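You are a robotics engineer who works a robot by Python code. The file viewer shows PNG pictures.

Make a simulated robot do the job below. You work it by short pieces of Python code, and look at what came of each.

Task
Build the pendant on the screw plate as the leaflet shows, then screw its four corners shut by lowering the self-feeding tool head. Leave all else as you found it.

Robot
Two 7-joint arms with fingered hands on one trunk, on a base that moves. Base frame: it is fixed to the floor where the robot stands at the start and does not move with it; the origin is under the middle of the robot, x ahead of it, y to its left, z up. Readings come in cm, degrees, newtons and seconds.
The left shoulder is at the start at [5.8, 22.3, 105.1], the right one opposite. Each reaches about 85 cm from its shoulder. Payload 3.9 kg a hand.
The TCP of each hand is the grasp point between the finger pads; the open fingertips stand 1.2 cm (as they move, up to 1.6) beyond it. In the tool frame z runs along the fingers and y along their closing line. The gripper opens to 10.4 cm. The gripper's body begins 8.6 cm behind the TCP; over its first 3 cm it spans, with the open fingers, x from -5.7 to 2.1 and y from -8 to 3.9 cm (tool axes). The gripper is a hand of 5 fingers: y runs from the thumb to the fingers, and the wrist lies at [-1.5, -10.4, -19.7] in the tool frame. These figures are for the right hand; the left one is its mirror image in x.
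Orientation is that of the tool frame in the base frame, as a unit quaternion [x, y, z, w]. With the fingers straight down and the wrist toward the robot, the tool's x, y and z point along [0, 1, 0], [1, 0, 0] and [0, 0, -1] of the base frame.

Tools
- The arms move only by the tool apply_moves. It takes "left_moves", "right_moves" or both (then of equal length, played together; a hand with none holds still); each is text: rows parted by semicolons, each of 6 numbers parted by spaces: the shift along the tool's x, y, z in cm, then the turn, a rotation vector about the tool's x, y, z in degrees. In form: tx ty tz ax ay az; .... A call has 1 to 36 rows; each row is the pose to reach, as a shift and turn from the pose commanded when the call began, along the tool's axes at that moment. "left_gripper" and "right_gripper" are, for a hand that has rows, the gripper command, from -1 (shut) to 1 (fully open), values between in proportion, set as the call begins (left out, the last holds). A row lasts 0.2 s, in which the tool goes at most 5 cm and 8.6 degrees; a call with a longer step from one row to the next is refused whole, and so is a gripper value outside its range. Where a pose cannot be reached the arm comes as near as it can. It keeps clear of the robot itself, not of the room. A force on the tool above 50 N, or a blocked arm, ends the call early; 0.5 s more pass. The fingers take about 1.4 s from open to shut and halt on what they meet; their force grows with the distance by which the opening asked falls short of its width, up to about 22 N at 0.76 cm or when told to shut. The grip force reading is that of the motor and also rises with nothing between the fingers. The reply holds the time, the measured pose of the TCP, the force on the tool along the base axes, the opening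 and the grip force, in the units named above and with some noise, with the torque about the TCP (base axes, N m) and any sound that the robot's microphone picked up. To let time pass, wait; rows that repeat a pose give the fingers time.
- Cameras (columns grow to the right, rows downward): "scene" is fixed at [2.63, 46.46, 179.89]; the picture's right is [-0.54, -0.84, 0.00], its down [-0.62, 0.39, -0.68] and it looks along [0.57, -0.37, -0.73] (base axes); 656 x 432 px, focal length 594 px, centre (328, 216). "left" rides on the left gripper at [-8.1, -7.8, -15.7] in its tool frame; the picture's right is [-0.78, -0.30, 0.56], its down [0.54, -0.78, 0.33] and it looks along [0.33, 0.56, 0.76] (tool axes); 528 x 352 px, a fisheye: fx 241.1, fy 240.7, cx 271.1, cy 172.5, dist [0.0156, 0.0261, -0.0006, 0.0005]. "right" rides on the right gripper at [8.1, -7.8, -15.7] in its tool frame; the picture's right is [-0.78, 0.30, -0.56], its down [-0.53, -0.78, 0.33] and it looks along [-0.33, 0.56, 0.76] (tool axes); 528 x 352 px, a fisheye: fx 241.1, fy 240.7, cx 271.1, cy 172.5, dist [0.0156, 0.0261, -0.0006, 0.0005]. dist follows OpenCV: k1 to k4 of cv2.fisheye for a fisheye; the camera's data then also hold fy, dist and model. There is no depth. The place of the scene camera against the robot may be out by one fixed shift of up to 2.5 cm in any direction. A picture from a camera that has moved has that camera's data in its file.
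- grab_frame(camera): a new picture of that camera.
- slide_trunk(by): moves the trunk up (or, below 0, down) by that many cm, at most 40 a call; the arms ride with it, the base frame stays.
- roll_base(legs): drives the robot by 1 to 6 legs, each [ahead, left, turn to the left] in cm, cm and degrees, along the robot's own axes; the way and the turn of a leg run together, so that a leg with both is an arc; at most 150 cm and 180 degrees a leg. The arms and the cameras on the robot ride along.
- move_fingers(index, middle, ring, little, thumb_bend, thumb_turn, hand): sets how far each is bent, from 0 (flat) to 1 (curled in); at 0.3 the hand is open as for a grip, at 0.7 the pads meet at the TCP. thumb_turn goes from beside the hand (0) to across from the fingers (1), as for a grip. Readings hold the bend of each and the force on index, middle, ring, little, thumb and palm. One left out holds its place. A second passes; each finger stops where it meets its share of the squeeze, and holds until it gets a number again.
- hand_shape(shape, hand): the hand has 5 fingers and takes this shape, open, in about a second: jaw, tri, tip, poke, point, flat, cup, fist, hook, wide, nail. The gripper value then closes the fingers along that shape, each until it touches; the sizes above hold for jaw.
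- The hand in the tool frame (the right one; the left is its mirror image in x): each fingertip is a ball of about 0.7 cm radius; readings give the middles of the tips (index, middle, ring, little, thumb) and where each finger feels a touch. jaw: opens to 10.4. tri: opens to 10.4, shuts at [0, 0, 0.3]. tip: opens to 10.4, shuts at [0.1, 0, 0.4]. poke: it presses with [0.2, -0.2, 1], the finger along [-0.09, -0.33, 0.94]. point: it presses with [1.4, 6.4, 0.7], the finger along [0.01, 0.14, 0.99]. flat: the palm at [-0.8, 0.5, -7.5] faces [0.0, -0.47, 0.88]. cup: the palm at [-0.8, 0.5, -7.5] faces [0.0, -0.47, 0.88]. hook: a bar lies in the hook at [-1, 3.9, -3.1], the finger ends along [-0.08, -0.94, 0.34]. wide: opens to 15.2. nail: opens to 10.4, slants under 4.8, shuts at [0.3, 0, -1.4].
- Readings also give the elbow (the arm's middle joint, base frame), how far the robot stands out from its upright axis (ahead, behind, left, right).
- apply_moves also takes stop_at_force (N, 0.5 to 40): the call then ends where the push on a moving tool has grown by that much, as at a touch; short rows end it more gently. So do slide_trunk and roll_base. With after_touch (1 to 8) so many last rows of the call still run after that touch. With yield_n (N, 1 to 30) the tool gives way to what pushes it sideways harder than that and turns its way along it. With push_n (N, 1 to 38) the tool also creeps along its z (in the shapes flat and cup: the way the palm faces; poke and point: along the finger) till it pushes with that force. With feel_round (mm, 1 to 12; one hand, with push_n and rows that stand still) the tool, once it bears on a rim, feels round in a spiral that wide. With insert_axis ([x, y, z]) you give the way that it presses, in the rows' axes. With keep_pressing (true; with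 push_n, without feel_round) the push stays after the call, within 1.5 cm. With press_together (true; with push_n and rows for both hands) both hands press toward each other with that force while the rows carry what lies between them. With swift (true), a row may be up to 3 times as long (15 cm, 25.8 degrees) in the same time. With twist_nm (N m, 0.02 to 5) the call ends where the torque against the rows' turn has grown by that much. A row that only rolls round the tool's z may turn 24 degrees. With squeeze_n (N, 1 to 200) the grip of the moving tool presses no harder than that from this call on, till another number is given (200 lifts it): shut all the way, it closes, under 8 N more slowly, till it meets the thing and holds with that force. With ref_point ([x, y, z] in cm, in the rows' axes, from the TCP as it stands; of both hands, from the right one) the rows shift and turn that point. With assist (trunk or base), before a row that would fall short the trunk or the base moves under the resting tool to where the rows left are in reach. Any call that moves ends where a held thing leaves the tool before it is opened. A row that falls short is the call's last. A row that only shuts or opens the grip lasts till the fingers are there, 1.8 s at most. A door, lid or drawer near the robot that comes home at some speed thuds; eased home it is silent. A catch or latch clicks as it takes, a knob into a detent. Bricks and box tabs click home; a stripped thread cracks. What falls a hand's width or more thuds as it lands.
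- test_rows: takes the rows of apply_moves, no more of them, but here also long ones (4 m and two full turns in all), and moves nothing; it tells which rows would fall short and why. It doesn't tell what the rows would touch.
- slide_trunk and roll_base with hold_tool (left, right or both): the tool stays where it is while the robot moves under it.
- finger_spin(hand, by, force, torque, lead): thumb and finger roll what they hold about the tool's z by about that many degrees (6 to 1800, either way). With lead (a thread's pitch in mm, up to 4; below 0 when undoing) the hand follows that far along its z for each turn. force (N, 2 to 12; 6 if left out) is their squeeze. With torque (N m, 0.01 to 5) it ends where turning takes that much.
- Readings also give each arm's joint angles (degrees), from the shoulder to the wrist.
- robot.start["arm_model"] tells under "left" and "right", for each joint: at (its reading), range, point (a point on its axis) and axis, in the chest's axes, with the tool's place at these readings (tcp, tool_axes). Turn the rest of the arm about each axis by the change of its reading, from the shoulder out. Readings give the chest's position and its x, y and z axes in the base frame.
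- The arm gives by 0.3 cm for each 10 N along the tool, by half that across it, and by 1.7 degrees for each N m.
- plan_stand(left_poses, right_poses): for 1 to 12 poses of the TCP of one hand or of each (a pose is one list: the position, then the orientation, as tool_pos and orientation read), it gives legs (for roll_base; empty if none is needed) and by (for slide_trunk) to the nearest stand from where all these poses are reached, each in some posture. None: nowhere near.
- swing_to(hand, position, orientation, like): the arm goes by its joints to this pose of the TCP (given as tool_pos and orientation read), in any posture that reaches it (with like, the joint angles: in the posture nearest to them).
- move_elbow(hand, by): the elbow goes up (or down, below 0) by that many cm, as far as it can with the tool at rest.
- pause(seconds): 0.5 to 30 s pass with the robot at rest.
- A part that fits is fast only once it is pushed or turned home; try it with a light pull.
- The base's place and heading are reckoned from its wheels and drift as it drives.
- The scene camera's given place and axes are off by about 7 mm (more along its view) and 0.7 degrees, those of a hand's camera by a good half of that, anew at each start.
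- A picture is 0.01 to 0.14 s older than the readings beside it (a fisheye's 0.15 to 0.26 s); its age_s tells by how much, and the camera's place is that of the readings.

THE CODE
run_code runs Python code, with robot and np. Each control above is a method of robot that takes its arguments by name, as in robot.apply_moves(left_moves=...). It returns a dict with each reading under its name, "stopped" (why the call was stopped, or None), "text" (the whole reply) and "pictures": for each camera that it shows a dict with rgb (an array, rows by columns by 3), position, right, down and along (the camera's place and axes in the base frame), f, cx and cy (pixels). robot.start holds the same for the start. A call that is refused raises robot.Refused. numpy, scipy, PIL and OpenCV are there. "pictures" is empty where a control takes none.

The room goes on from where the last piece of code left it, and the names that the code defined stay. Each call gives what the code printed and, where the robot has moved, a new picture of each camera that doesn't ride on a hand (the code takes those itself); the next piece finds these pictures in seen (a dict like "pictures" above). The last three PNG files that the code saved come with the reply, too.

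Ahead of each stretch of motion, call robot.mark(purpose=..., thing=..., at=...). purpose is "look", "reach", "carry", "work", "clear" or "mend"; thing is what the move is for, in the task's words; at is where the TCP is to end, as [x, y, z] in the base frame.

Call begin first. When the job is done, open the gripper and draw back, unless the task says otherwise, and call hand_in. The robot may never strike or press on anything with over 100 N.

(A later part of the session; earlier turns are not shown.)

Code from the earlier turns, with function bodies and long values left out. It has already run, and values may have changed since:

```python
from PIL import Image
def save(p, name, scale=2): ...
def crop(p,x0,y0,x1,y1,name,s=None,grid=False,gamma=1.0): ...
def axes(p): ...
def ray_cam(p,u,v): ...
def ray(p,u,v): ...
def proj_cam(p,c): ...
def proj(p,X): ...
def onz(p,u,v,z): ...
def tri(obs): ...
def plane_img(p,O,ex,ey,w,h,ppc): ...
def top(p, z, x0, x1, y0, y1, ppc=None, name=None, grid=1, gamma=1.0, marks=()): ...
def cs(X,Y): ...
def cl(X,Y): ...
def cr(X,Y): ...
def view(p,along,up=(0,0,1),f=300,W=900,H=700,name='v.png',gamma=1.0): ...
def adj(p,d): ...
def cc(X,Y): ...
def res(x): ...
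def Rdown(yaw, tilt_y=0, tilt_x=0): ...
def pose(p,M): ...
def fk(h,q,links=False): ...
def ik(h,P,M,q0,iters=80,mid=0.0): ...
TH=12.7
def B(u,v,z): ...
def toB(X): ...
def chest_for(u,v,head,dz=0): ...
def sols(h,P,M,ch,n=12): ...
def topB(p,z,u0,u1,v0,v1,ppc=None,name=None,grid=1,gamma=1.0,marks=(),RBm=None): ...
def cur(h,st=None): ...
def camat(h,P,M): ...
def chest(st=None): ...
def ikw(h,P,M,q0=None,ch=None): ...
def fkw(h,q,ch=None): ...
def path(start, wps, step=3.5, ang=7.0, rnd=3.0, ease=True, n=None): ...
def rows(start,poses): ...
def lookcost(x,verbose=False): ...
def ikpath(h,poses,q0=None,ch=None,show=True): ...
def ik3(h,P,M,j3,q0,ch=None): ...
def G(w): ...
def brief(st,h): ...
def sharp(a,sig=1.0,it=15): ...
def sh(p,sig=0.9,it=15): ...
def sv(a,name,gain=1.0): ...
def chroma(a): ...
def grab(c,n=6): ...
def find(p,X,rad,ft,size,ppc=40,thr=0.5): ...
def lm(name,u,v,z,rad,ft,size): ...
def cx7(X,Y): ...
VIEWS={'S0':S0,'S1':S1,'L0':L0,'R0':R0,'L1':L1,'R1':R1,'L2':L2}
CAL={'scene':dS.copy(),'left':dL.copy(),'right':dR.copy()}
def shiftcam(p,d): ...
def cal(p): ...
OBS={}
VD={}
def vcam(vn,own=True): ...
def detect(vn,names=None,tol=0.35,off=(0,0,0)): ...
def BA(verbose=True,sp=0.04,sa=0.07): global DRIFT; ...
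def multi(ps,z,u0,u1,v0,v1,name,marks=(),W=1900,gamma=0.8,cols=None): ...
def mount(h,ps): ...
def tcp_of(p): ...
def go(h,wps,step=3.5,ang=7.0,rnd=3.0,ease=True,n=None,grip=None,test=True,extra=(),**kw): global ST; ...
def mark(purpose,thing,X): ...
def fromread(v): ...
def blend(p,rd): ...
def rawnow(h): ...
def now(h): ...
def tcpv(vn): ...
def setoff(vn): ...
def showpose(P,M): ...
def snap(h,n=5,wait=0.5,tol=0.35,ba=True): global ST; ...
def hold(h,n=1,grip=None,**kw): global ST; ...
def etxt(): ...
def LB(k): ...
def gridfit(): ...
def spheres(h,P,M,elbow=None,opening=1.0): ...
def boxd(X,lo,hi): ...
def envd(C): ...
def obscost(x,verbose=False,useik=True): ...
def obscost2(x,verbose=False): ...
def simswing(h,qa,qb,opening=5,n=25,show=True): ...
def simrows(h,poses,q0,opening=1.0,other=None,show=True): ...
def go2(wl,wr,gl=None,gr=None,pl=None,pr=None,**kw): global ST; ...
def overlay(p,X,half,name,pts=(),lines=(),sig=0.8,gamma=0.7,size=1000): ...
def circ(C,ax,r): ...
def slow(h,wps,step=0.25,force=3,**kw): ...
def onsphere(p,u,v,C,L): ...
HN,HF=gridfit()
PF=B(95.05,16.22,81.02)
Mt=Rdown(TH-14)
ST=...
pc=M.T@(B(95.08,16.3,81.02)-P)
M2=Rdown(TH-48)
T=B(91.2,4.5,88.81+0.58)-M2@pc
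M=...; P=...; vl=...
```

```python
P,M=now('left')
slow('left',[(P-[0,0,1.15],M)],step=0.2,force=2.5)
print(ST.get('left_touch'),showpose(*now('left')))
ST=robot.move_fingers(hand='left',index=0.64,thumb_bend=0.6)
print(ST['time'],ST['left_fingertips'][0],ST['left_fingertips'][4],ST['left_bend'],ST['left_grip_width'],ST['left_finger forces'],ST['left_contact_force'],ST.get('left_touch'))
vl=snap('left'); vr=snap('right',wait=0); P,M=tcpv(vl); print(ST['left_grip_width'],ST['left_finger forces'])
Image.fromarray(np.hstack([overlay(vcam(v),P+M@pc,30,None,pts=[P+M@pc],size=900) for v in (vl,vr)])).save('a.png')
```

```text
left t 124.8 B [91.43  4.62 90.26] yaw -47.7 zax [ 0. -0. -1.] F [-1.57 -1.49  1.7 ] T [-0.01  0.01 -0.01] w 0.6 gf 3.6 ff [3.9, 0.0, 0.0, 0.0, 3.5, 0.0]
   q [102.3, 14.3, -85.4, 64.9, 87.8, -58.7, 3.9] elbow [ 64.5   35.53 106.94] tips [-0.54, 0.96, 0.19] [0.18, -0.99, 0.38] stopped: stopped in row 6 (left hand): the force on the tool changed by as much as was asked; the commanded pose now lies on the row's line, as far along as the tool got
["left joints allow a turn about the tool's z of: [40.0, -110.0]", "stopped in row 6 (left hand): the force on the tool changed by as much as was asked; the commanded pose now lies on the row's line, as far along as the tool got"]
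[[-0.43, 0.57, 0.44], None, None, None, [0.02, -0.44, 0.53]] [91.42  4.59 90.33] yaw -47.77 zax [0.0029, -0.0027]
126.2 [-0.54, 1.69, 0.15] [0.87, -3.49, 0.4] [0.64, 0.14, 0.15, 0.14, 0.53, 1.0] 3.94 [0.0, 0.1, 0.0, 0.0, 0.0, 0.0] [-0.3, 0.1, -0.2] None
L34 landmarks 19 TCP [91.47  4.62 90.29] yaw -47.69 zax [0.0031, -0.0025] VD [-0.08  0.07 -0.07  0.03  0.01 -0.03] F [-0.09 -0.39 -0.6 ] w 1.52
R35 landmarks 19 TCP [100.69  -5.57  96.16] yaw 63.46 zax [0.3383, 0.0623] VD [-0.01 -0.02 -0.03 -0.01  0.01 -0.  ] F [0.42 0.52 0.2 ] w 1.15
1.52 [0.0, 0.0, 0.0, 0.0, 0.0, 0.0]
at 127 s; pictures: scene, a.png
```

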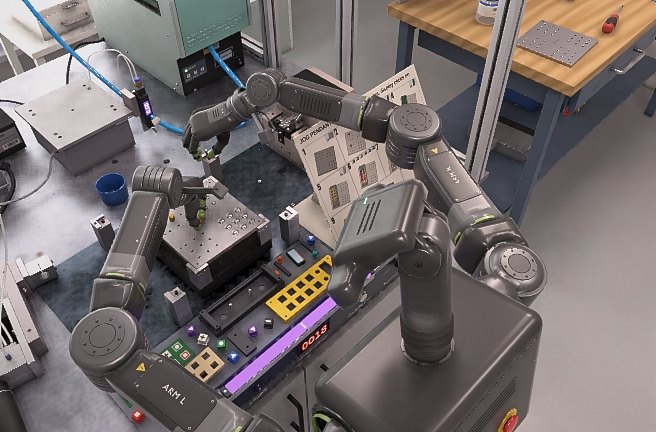

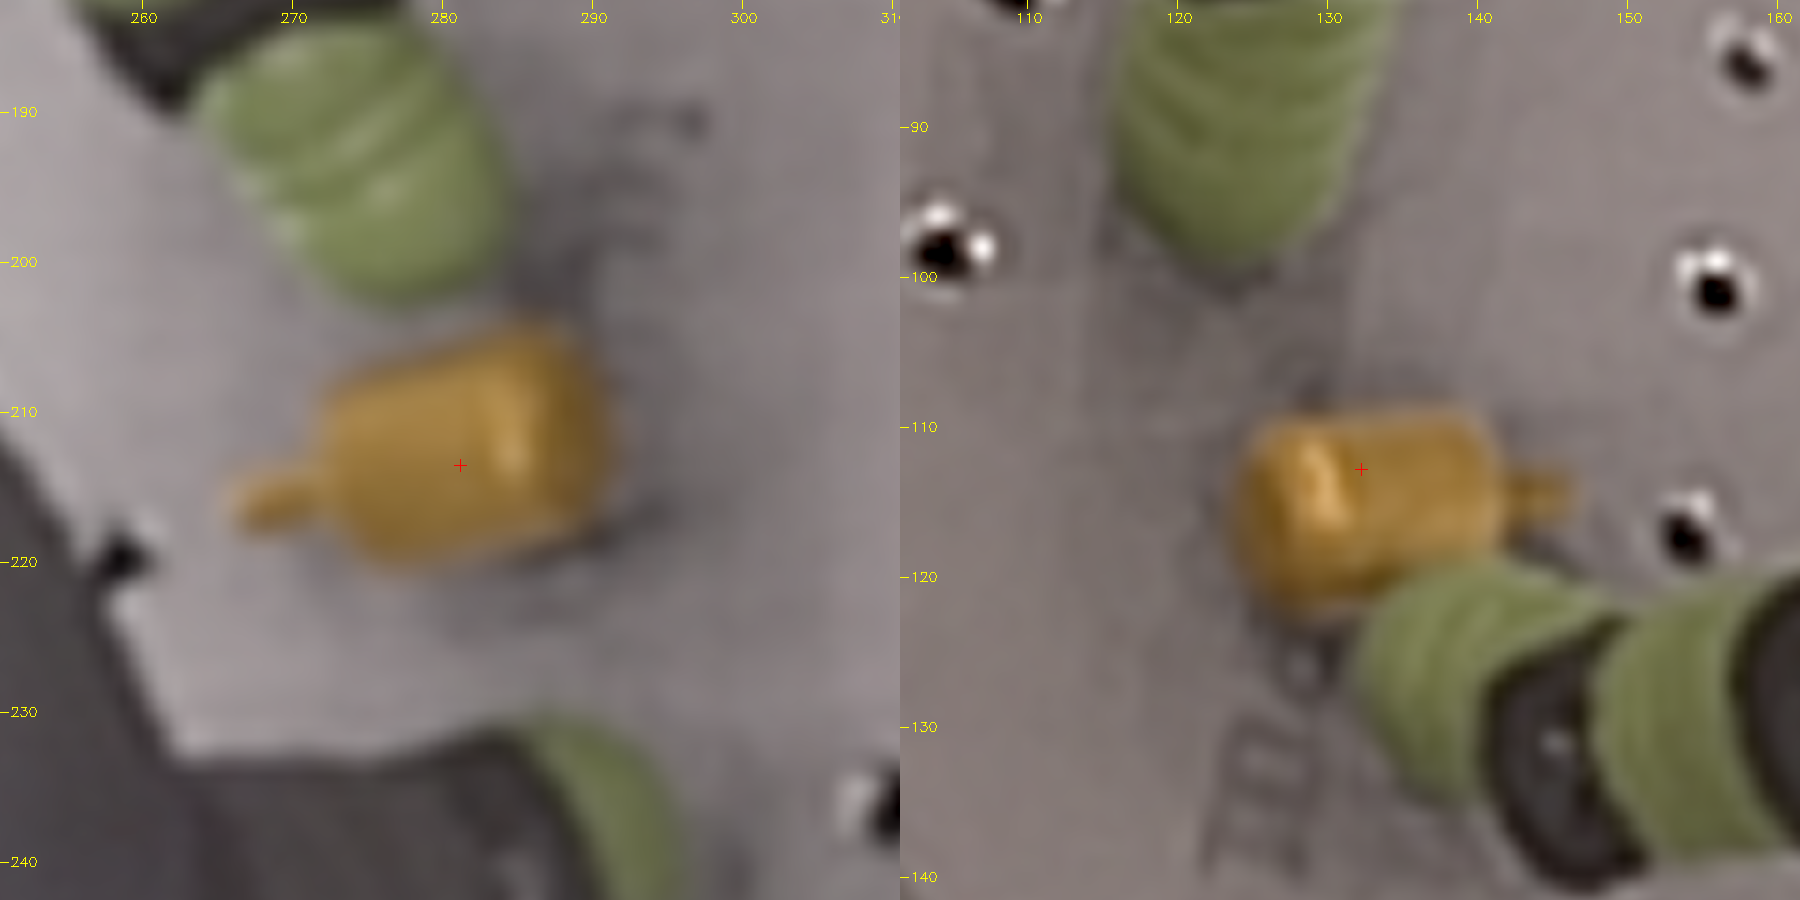

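```python
P,M=now('left')
a_=onz(vcam(vl),266.0,216.4,89.39); b_=onz(vcam(vl),288,209.9,89.39); hd=np.degrees(np.arctan2(*toB(a_-b_)[1::-1])); print(toB(a_),toB(b_),hd,np.linalg.norm(a_-b_))
for sg in (55,-55): print(sg,toB(Rdown(TH+hd-90,sg)[:,2]))
sg=55 if toB(Rdown(TH+hd-90,55)[:,2])[0]>0 else -55
Mg=Rdown(TH+hd-90,sg); ax_=(a_-b_)/np.linalg.norm(a_-b_); G0=b_+0.5*ax_
Tg=G0+[0,0,0.3]-Mg@[0,-0.08,0.35]
wp=[(P+[0,0,3.5],M),(Tg+[0,0,4.5],Mg)]
Cr,Rr_=spheres('right',*now('right'),elbow=np.array(ST['right_elbow']),opening=0.5)
simrows('left',path(now('left'),wp+[(Tg,Mg)],rnd=1.5),ST['left_joint angles'],other=(Cr,Rr_))
mark('mend','fallen pin',Tg)
go('left',wp,rnd=1.5)
ST=robot.hand_shape(shape='tip',hand='left'); print(ST['left_fingertips'])
vl=snap('left'); vr=snap('right',wait=0); print(ST['left_fingertips'])
Image.fromarray(np.hstack([overlay(vcam(v),G0,30,None,pts=[a_,b_],size=900) for v in (vl,vr)])).save('a.png')
```

```text
[92.85  5.11 89.39] [90.91  4.05 89.39] 28.47015095423269 2.207446635758852
55 [ 0.72  0.39 -0.57]
-55 [-0.72 -0.39 -0.57]
[91.5  4.6 91.8] [103  14 -85  64  89 -60   3] 0.0 elbow [ 65.  35. 108.]
[91.4  4.5 93.9] [107  14 -88  69  82 -59   6] 0.01 elbow [ 65.  35. 110.]
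[91.3  4.4 94. ] [110  14 -93  78  70 -57  11] 0.01 elbow [ 64.  36. 111.]
[91.2  4.3 94.2] [112  14 -98  85  57 -58  16] 0.0 elbow [ 64.  35. 112.]
[91.2  4.1 94.3] [ 113   13 -103   91   43  -60   20] 0.0 elbow [ 64.  35. 113.]
[91.1  4.1 90.9] [ 110   12 -106   92   33  -60   24] 0.0 elbow [ 65.  34. 111.]
[91.1  4.1 89.9] [ 109   12 -107   92   32  -60   25] 0.02 elbow [ 65.  34. 110.]
env -1.8 (sphere 0, row 11) other 3.1 ikerr 0.02
left t 130.1 B [91.09  4.14 94.41] yaw -61.9 zax [ 0.72  0.39 -0.58] F [-0.59  0.13  0.9 ] T [ 0.01 -0.    0.01] w 1.91 gf 0.1 ff [0.1, 0.0, 0.0, 0.0, 0.0, 0.0]
   q [114.3, 12.9, -104.1, 93.4, 38.7, -61.1, 21.1] elbow [ 64.19  34.73 112.79] tips [-0.63, 1.2, 0.23] [0.07, -2.09, 0.22] stopped: None
["left joints allow a turn about the tool's z of: [100.0, -130.0]"]
[[0.05, 5.37, 0.42], [0.92, -0.43, -4.68], [2.53, -0.84, -5.32], [3.58, -0.82, -6.08], [0.05, -5.4, 0.26]]
L36 landmarks 21 TCP [91.01  4.06 94.38] yaw -61.87 zax [0.7211, 0.3855] VD [ 0.04 -0.02  0.01  0.02 -0.02  0.  ] F [-1.05 -0.58 -0.4 ] w 10.39
R37 landmarks 8 TCP [100.69  -5.57  96.15] yaw 63.44 zax [0.3384, 0.0622] VD [-0.01 -0.02 -0.01  0.02  0.   -0.02] F [ 0.13 -0.34 -0.3 ] w 1.15
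[[-0.02, 5.78, 0.14], [0.92, -0.43, -4.68], [2.57, -0.67, -5.54], [3.63, -0.8, -6.15], [0.03, -6.04, 0.11]]
at 132 s; pictures: scene, a.png
```

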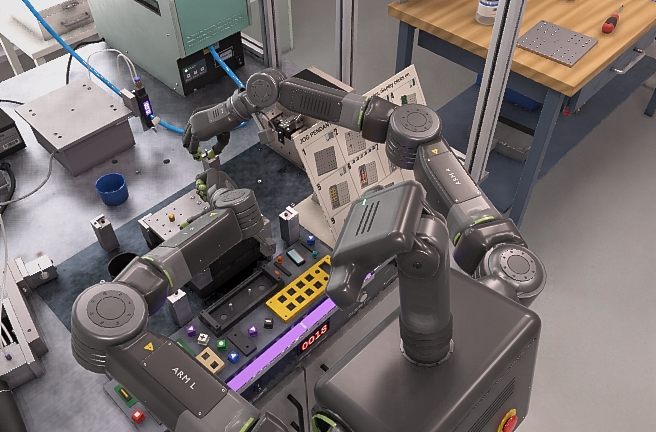

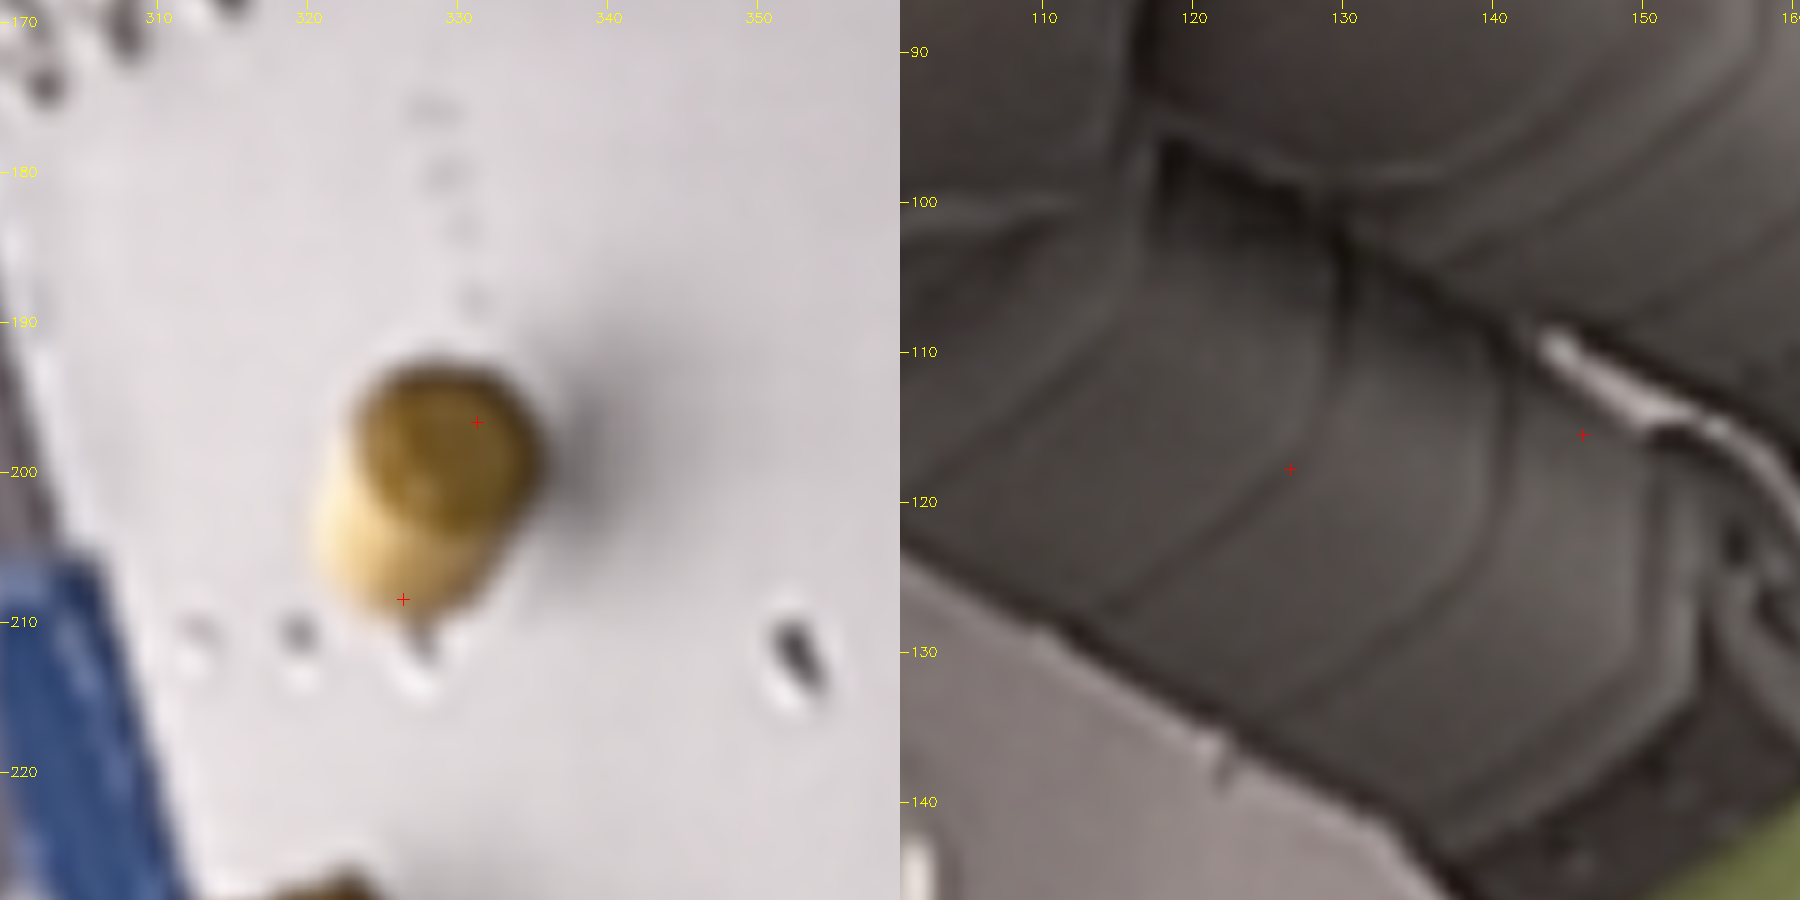

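```python
for D in (OBS,VD): D.pop('R37',None)
b_,e=tri([(vcam('L34'),287.2,210.2),(vcam('R35'),127.2,116.0),(vcam('L36'),329.7,198.2)]); print(toB(b_),e)
a2,e=tri([(vcam('L34'),266.3,216.3),(vcam('R35'),145.8,114.3)]); print(toB(a2),e)
b_=onz(vcam('L34'),287.2,210.2,89.39); G0=b_+0.42*ax_; G0[2]=89.39
Tg=G0+[0,0,0.2]-Mg@[0,-0.08,0.35]; print(toB(Tg))
go('left',[(Tg+[0,0,1.3],Mg)],step=0.5,grip=G(2.4),squeeze_n=9)
slow('left',[(Tg-[0,0,0.1],Mg)],step=0.25,force=2.5)
vl=snap('left'); P,M=tcpv(vl); print(ST.get('left_touch'),ST['left_fingertips'],(G0-P)@M)
overlay(vcam(vl),G0,30,'a.png',pts=[G0,b_,a_])
```

```text
[90.89  4.11 89.6 ] [array([0.2, 0.5]), array([0.1, 0.1]), array([-0.3, -0.3])]
[92.71  5.05 89.64] [array([0.2, 0. ]), array([ 0.2, -0. ])]
[91.21  4.05 89.79]
left t 134.0 B [91.23  4.16 91.18] yaw -61.3 zax [ 0.72  0.39 -0.57] F [-0.87  0.71  0.2 ] T [-0.01  0.01 -0.02] w 2.68 gf 0.1 ff [0.0, 0.1, 0.0, 0.0, 0.0, 0.0]
   q [110.5, 12.4, -105.4, 92.8, 34.1, -61.1, 23.5] elbow [ 64.5   34.46 110.42] tips [-0.1, 1.94, 0.48] [0.0, -2.17, 0.25] stopped: None
["left joints allow a turn about the tool's z of: [100.0, -130.0]"]
left t 135.9 B [91.36  3.96 90.  ] yaw -61.3 zax [ 0.72  0.39 -0.57] F [1.65 0.96 2.4 ] T [-0.04 -0.08  0.  ] w 2.12 gf 7.8 ff [4.0, 0.0, 0.0, 0.0, 1.9, 0.0]
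   q [109.0, 12.0, -105.7, 92.4, 32.1, -61.2, 24.4] elbow [ 64.77  34.45 109.86] tips [-0.1, 1.31, 0.27] [-0.01, -1.1, 0.04] stopped: stopped in row 6 (left hand): the force on the tool changed by as much as was asked; the commanded pose now lies on the row's line, as far along as the tool got
["left joints allow a turn about the tool's z of: [110.0, -130.0]", "stopped in row 6 (left hand): the force on the tool changed by as much as was asked; the commanded pose now lies on the row's line, as far along as the tool got"]
L38 landmarks 12 TCP [91.21  4.01 89.92] yaw -61.35 zax [0.7182, 0.3932] VD [ 0.    0.01  0.05 -0.03 -0.    0.02] F [0.5 0.4 1.5] w 2.14
[[-0.28, 1.74, 1.19], None, None, None, None] [[0.01, 1.65, 0.36], [0.87, -0.4, -5.4], [2.55, -0.68, -6.12], [3.62, -0.75, -6.64], [-0.04, -1.55, 0.14]] [-0.26 -0.11  0.55]
at 137 s; pictures: scene, a.png
```

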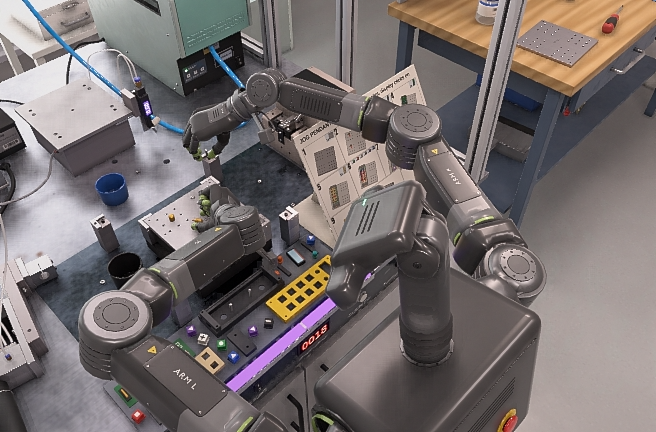

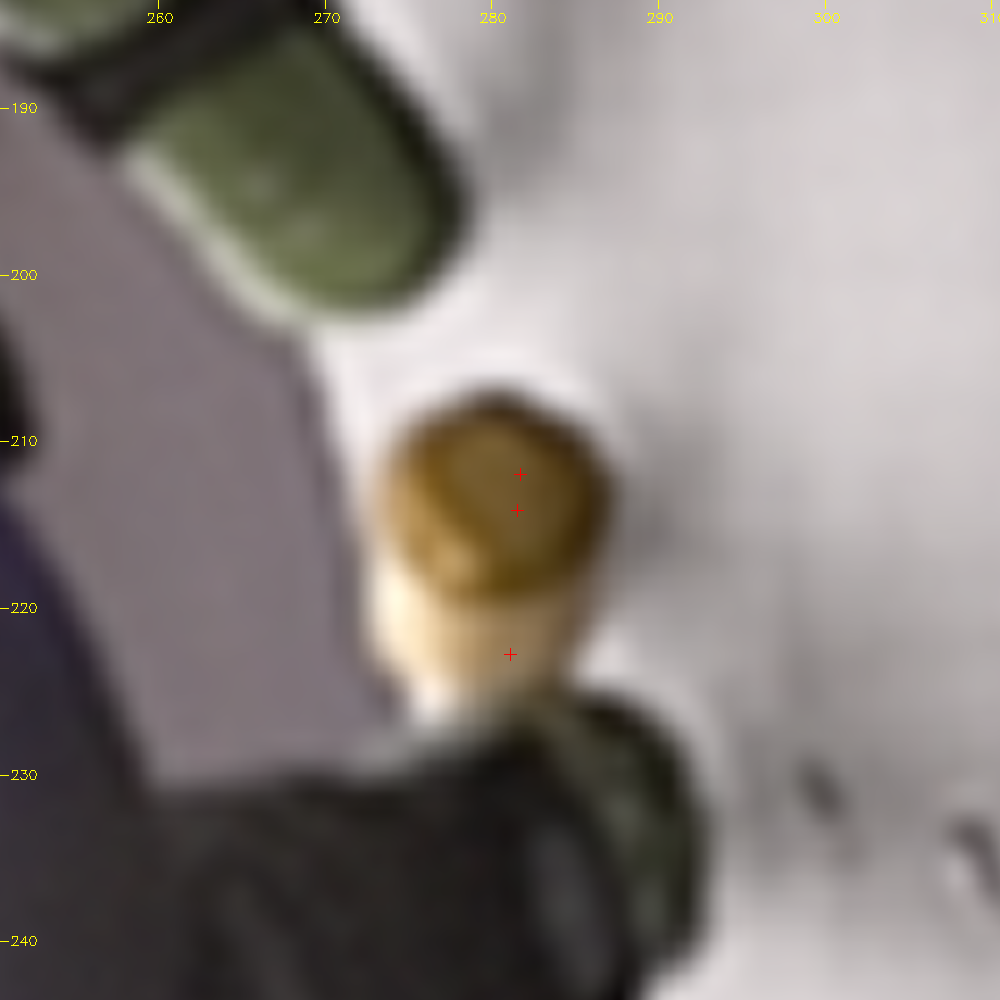

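```python
P,M=now('left')
hold('left',2,grip=-1,squeeze_n=9)
ST=robot.pause(seconds=0.5); print(ST['left_finger forces'],ST.get('left_touch'),ST['left_grip_width'])
vl=snap('left',wait=0); P,M=tcpv(vl)
overlay(vcam(vl),G0,30,'a.png',pts=[G0,b_,a_])
```

```text
left t 137.9 B [91.23  3.99 90.07] yaw -61.4 zax [ 0.72  0.39 -0.57] F [1.36 0.1  3.3 ] T [-0.04 -0.04 -0.02] w 0.52 gf 9.2 ff [10.8, 0.1, 0.0, 0.0, 6.9, 0.1]
   q [109.0, 12.1, -105.6, 92.5, 32.2, -61.2, 24.4] elbow [ 64.69  34.44 109.6 ] tips [-0.06, 1.09, 0.48] [-0.06, -1.12, 0.3] stopped: None
[9.8, 0.0, 0.1, 0.0, 7.9, 0.0] [[-0.05, 0.7, 0.52], None, None, None, [-0.12, -0.51, 0.39]] 0.77
L39 landmarks 13 TCP [91.23  3.97 89.98] yaw -61.35 zax [0.719, 0.3931] VD [ 0.01 -0.    0.06 -0.02 -0.01  0.02] F [ 0.49 -0.11  2.4 ] w 0.77
at 138 s; pictures: scene, a.png
```

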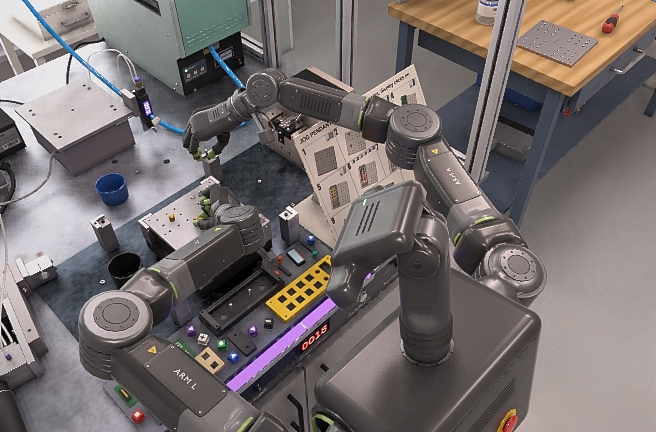

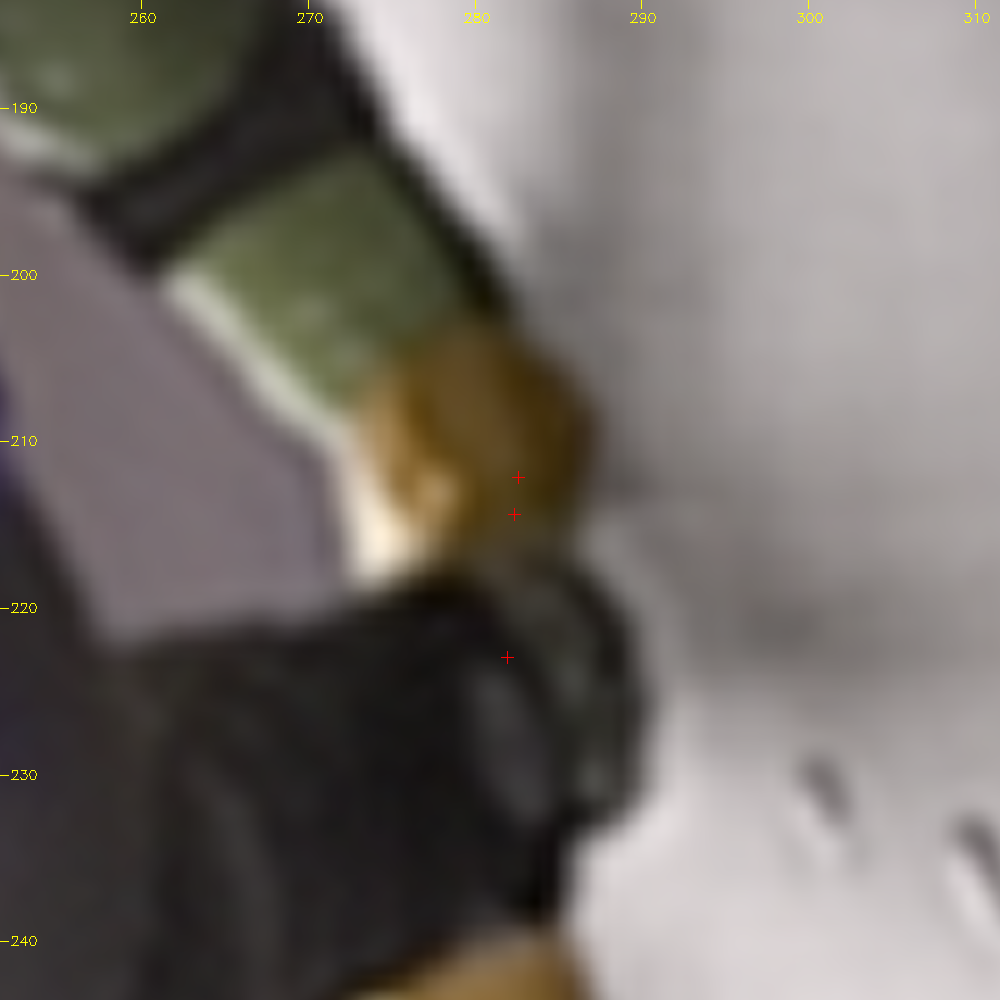

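```python
P,M=now('left'); dax=M.T@ax_; ptop=M.T@(B(90.97,3.93,89.45)-P); tip=ptop+2.08*dax; print(dax,ptop,tip)
Mi=Rdown(TH-12,-35); print(toB(Mi@dax))
T=B(HN[0],HN[1],88.81+0.6)-Mi@tip
wp=[(P+[0,0,2.5],M),(B(88,7,94.5),Rdown(TH-35,10)),(T+[0,0,2],Mi),(T,Mi)]
simrows('left',path(now('left'),wp,rnd=1.5),ST['left_joint angles'],other=(Cr,Rr_))
mark('carry','pin',T-[0,0,1.3])
go('left',wp,rnd=1.5)
vl=snap('left'); vr=snap('right',wait=0,n=10); cl_,cr_=vcam(vl),vcam(vr); HN,HF=gridfit(); P,M=tcpv(vl)
print(ST.get('left_touch'))
Image.fromarray(np.hstack([overlay(c,B(*HN)+[0,0,1.3],18,None,pts=[B(HN[0],HN[1],88.81),P+M@tip,P+M@ptop],size=900) for c in (cl_,cr_)])).save('a.png')
```

```text
[0.57 0.   0.82] [-0.58 -0.09  0.11] [ 0.61 -0.08  1.81]
[ 0. -0. -1.]
[91.2  4.  91.4] [ 110   12 -105   92   34  -61   23] 0.0 elbow [ 65.  34. 110.]
[90.1  5.  93.2] [112  14 -98  90  50 -64  25] 0.0 elbow [ 64.  35. 111.]
[88.8  6.2 94. ] [111  17 -92  86  64 -67  28] 0.0 elbow [ 64.  37. 111.]
[87.8  7.2 94.3] [108  21 -86  84  73 -67  34] 0.0 elbow [ 64.  39. 110.]
[87.2  7.7 93.8] [103  27 -81  87  77 -61  45] 0.0 elbow [ 63.  43. 107.]
[86.6  8.2 93.3] [ 96  34 -77  91  79 -53  56] 0.0 elbow [ 61.  46. 104.]
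[86.5  8.3 91.2] [ 93  35 -77  92  78 -50  58] 0.01 elbow [ 61.  46. 102.]
env -0.5 (sphere 0, row 17) other 5.7 ikerr 0.01
left t 143.3 B [86.42  8.3  91.08] yaw -12.0 zax [-0.12 -0.56 -0.82] F [-0.64  0.35  0.4 ] T [-0.03 -0.03 -0.01] w 0.77 gf 3.4 ff [3.9, 0.1, 0.0, 0.0, 3.7, 0.1]
   q [93.0, 35.1, -77.4, 92.5, 77.3, -49.9, 58.9] elbow [ 60.48  46.59 102.29] tips [-0.06, 1.09, 0.48] [-0.08, -1.14, 0.27] stopped: None
["left joints allow a turn about the tool's z of: [110.0, -120.0]"]
L40 landmarks 24 TCP [86.49  8.28 91.1 ] yaw -12.07 zax [-0.1174, -0.5628] VD [-0.02 -0.01  0.05 -0.    0.03  0.04] F [-0.15  0.24  0.3 ] w 0.77
R41 landmarks 20 TCP [100.67  -5.52  96.17] yaw 63.39 zax [0.3391, 0.0602] VD [-0.01 -0.05 -0.01 -0.03  0.01  0.  ] F [-0.36 -0.23 -0.1 ] w 1.15
grid [[86.22714521121858, 7.736677212348054, 88.90949510823332], [96.24829337707196, 7.768942171916694, 88.88956386857934], [2.305939315095071, 0.006587617847068627, -0.004701357679664952], [0.0010962682155535508, -2.1919087479065946, 0.0032381412140593206]] [0.01 0.01 0.01]
[[-0.09, 0.67, 0.37], None, None, None, [-0.22, -0.52, 0.42]]
at 144 s; pictures: scene, a.png
```

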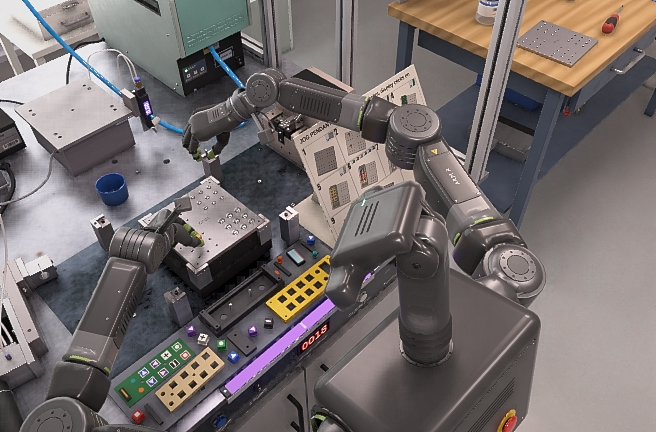

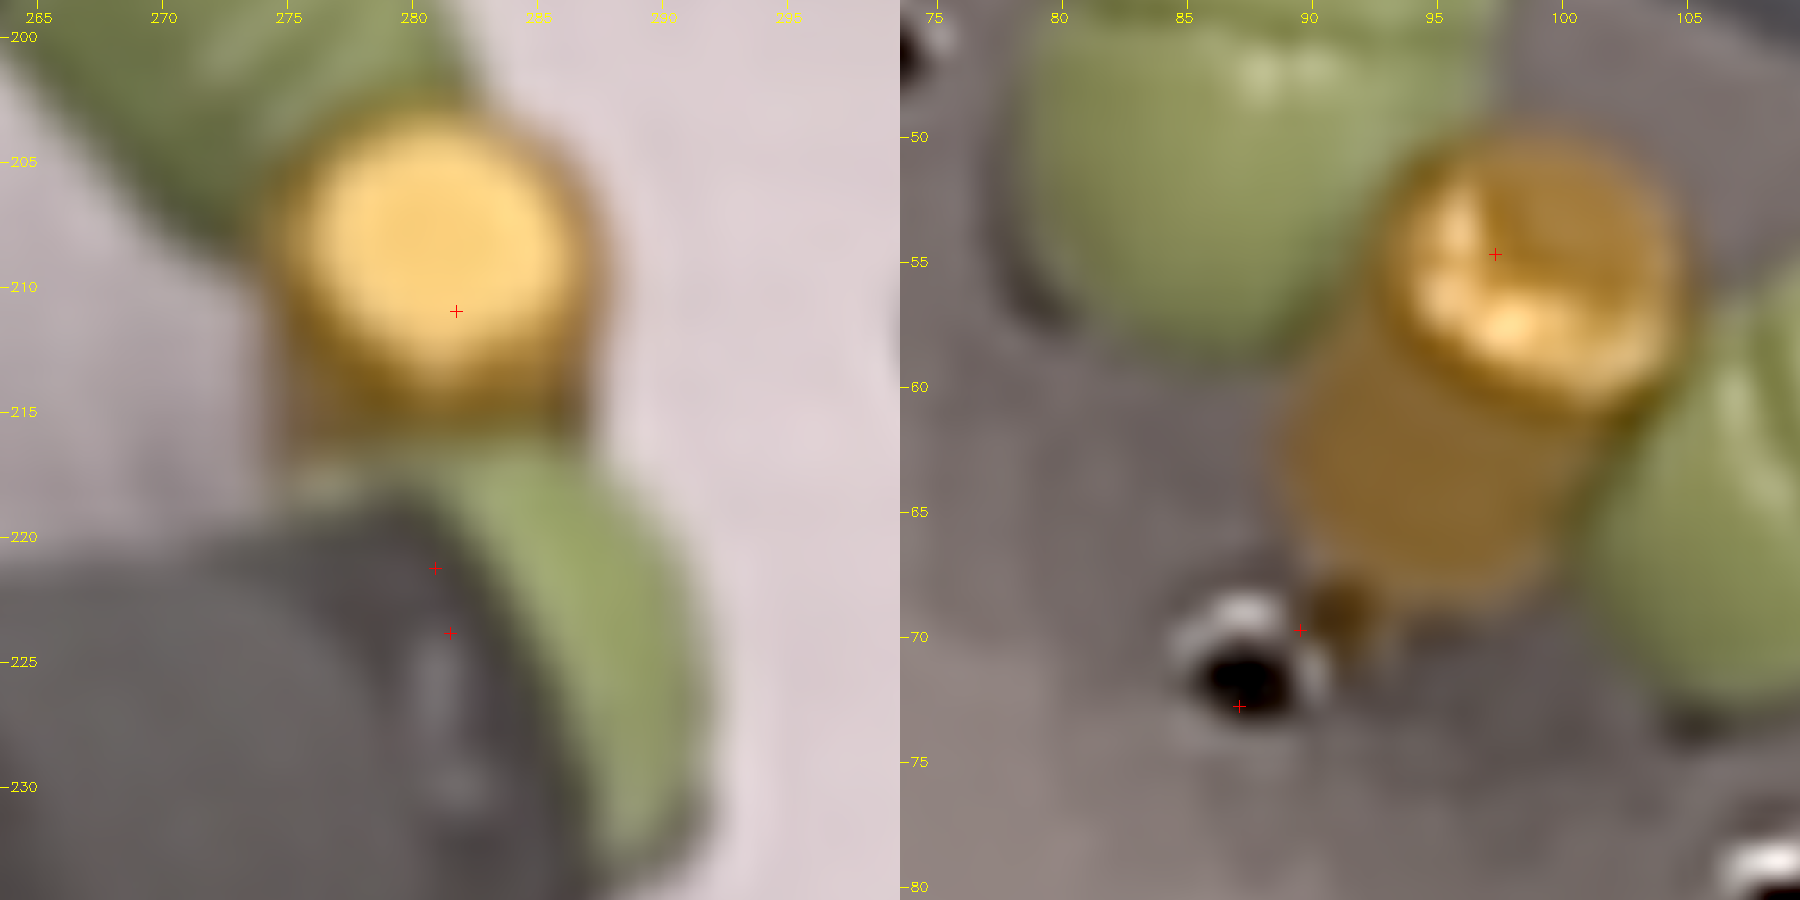

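```python
ZP=np.mean([LB(k)[2] for k in ('e0','e1','cFR','cNL','cNR')]); print(ZP,CAL)
top_,e=tri([(cl_,281.1,208.1),(cr_,99.5,54.4)]); print('top',toB(top_),e,(top_-P)@M)
for L in (2.0,2.08,2.16):
    t_=onsphere(cr_,91.2,69.7,top_,L); print(L,toB(t_),(t_-P)@M,proj(cl_,t_))
t0,e=tri([(vcam('L22'),273.5,212.4),(vcam('R23'),187.0,95.3)]); print('ref',toB(t0),toB(onsphere(vcam('R23'),175.9,105.6,t0,2.08)),HF)
t_=onsphere(cr_,91.2,69.7,top_,2.08); ax=(t_-top_)/2.08
ln=[circ(top_,ax,0.42),circ(top_+ax*0.17,ax,0.59),circ(top_+ax*1.3,ax,0.59),circ(t_,ax,0.15),circ(B(HN[0],HN[1],ZP),[0,0,1],0.3)]
Image.fromarray(np.hstack([overlay(c,B(*HN)+[0,0,1.3],18,None,lines=ln,size=900) for c in (cl_,cr_)])).save('a.png')
```

```text
88.95928365245786 {'scene': array([ 0.59, -0.6 , -0.8 , -0.23,  0.35, -0.35]), 'left': array([-0.3 ,  0.12, -0.23,  0.28, -0.39,  0.16]), 'right': array([ 0.15, -0.31, -0.39,  0.22,  0.06, -0.17])}
top [86.46  7.74 91.53] [array([0.1, 0.1]), array([0.1, 0. ])] [-0.68  0.08 -0.04]
2.0 [86.43  7.61 89.53] [0.36 0.08 1.67] [281.84 218.07]
2.08 [86.44  7.69 89.45] [0.47 0.07 1.69] [280.99 218.8 ]
2.16 [86.45  7.77 89.37] [0.58 0.06 1.72] [280.17 219.51]
ref [96.26  7.99 91.39] [96.28  7.95 89.31] [96.25  7.77 88.89]
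at 144 s; pictures: a.png
```

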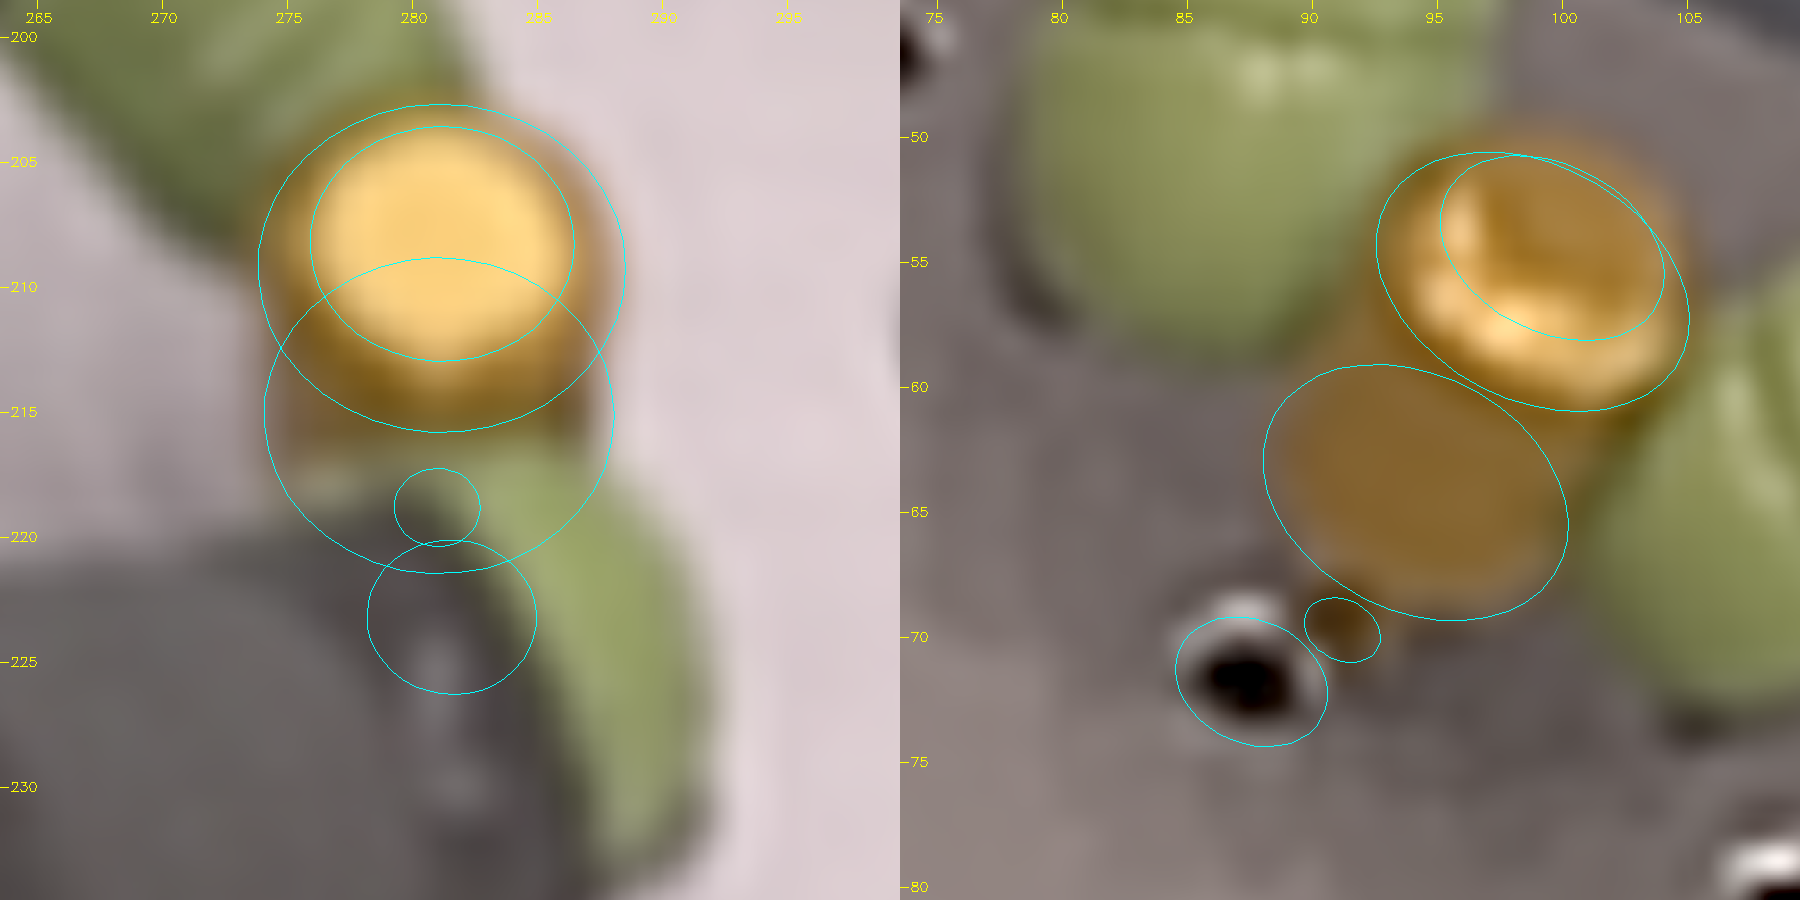

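```python
P,M=tcpv(vl); t_=t_+B(0,0.05,0); tip=(t_-P)@M; ptop=(top_-P)@M
P,M=now('left'); d=B(HN[0]-0.01,HN[1]+0.02,0)-t_; d[2]=0; print(toB(d))
slow('left',[(P+d-[0,0,0.15],M),(P+d-[0,0,1.15],M)],step=0.12,force=2.5)
vl=snap('left'); vr=snap('right',wait=0,n=10); cl_,cr_=vcam(vl),vcam(vr); HN,HF=gridfit(); P,M=tcpv(vl)
print(ST.get('left_touch'),'tip',toB(P+M@tip))
top_=P+M@ptop; t_=P+M@tip; ax=(t_-top_)/2.08
ln=[circ(top_,ax,0.42),circ(top_+ax*0.17,ax,0.59),circ(top_+ax*1.3,ax,0.59),circ(t_,ax,0.15),circ(B(HN[0],HN[1],ZP),[0,0,1],0.3)]
Image.fromarray(np.hstack([overlay(c,B(*HN)+[0,0,1.0],18,None,lines=ln,size=900) for c in (cl_,cr_)])).save('a.png')
```

```text
[-0.22  0.02  0.  ]
left t 146.5 B [86.32  8.42 90.26] yaw -12.0 zax [-0.12 -0.56 -0.82] F [-0.35  0.28  0.2 ] T [-0.01  0.02  0.01] w 0.78 gf 5.2 ff [4.5, 0.0, 0.1, 0.0, 4.8, 0.0]
   q [92.0, 35.4, -77.6, 93.1, 76.3, -49.3, 59.3] elbow [ 60.3   47.07 101.5 ] tips [-0.06, 1.09, 0.48] [-0.01, -1.12, 0.3] stopped: stopped in row 11 (left hand): the force on the tool changed by as much as was asked; the commanded pose now lies on the row's line, as far along as the tool got
["left joints allow a turn about the tool's z of: [110.0, -130.0]", "stopped in row 11 (left hand): the force on the tool changed by as much as was asked; the commanded pose now lies on the row's line, as far along as the tool got"]
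L42 landmarks 25 TCP [86.27  8.29 90.23] yaw -12.07 zax [-0.1182, -0.563] VD [ 0.03 -0.    0.07  0.    0.02 -0.03] F [-0.41 -0.01 -0.2 ] w 0.83
R43 landmarks 19 TCP [100.67  -5.52  96.18] yaw 63.40 zax [0.3393, 0.0602] VD [-0.02 -0.05 -0.01 -0.03  0.01  0.01] F [-0.16  0.65  0.2 ] w 1.15
grid [[86.23036513659669, 7.742886745842162, 88.90499012605254], [96.25227801123714, 7.775033692418814, 88.88516305696336], [2.3064859082602913, 0.00669954512137388, -0.0051987740281814], [0.0019965188189283462, -2.1920624370025337, 0.0023054036244454343]] [0.01 0.01 0.01]
[[-0.13, 0.65, 0.39], None, None, None, [-0.29, -0.49, 0.39]] tip [86.22  7.75 88.57]
at 147 s; pictures: scene, a.png
```

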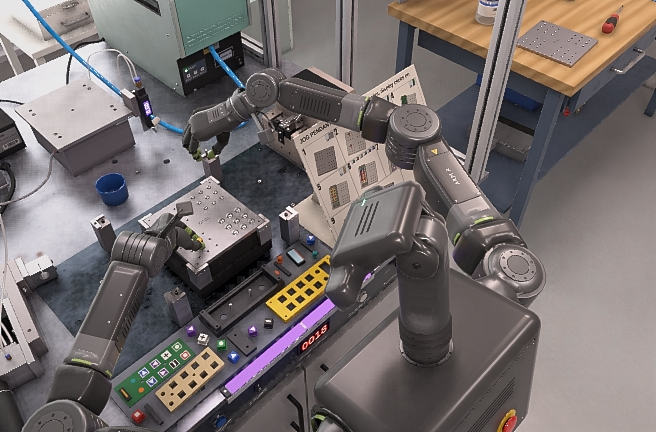

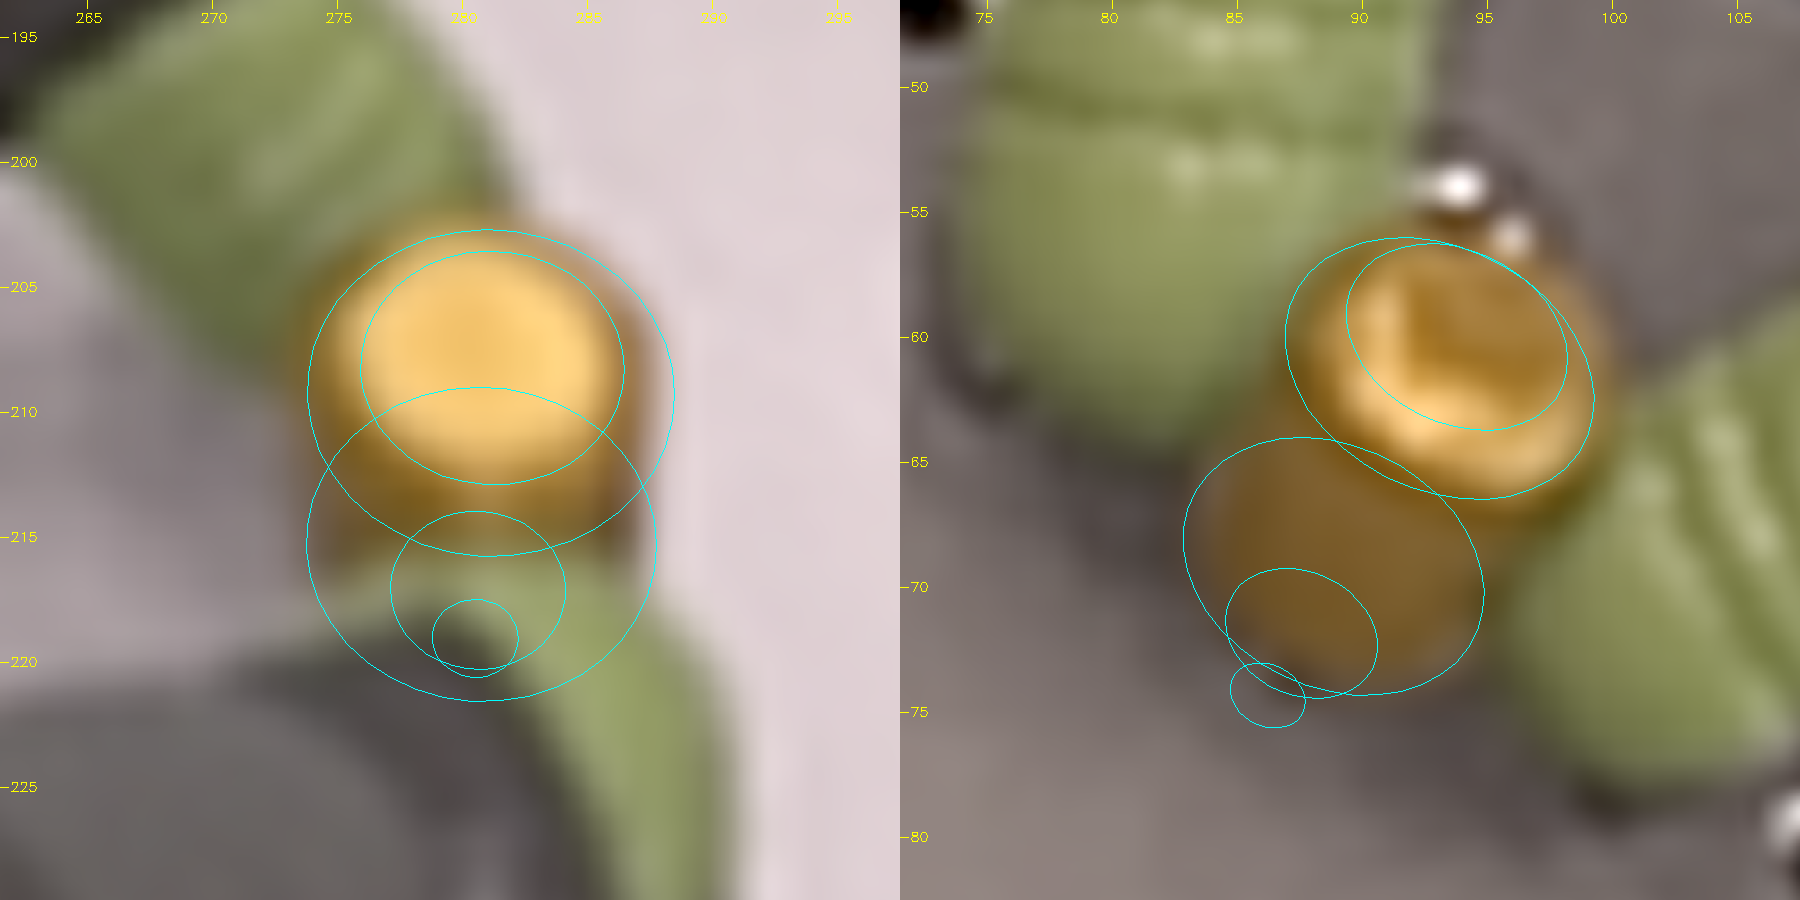

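```python
import inspect
P,M=now('left'); print(showpose(P,M))
mark('work','near brass pin',P+[0,0,-0.4])
slow('left',[(P+[0,0,-0.55],M)],step=0.14,force=3)
print(showpose(*now('left')))
```

```text
[86.27  8.29 90.23] yaw -12.07 zax [-0.1182, -0.563]
left t 148.3 B [86.41  8.39 90.28] yaw -12.0 zax [-0.12 -0.56 -0.82] F [-0.77 -0.24  2.  ] T [-0.01 -0.02  0.05] w 0.61 gf 6.7 ff [6.7, 0.0, 0.0, 0.1, 6.9, 0.0]
   q [91.8, 35.5, -77.5, 93.1, 76.2, -49.2, 59.2] elbow [ 60.38  46.67 101.54] tips [-0.12, 1.09, 0.52] [-0.12, -1.04, 0.29] stopped: stopped in row 4 (left hand): the force on the tool changed by as much as was asked; the commanded pose now lies on the row's line, as far along as the tool got
["left joints allow a turn about the tool's z of: [110.0, -130.0]", "stopped in row 4 (left hand): the force on the tool changed by as much as was asked; the commanded pose now lies on the row's line, as far along as the tool got"]
[86.39  8.27 90.18] yaw -12.08 zax [-0.1189, -0.5636]
at 148 s; pictures: scene
```

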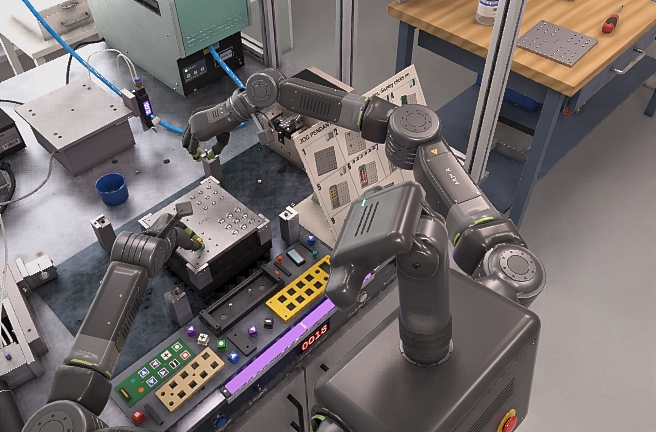

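```python
vl=snap('left'); vr=snap('right',wait=0)
X=B(HN[0],HN[1],ZP) if len(HN)==2 else HN
print(HN,HF,ZP)
```

```text
L44 landmarks 25 TCP [86.32  8.32 90.21] yaw -12.08 zax [-0.1195, -0.563] VD [ 0.01  0.11  0.    0.03  0.02 -0.05] F [ 1.44 -0.43  0.5 ] w 0.88
R45 landmarks 19 TCP [100.66  -5.52  96.18] yaw 63.41 zax [0.3393, 0.0604] VD [-0.01 -0.06 -0.01 -0.05  0.01  0.02] F [0.72 0.45 0.  ] w 1.15
[86.23  7.74 88.9 ] [96.25  7.78 88.89] 88.95928365245786
at 149 s; pictures: scene
```

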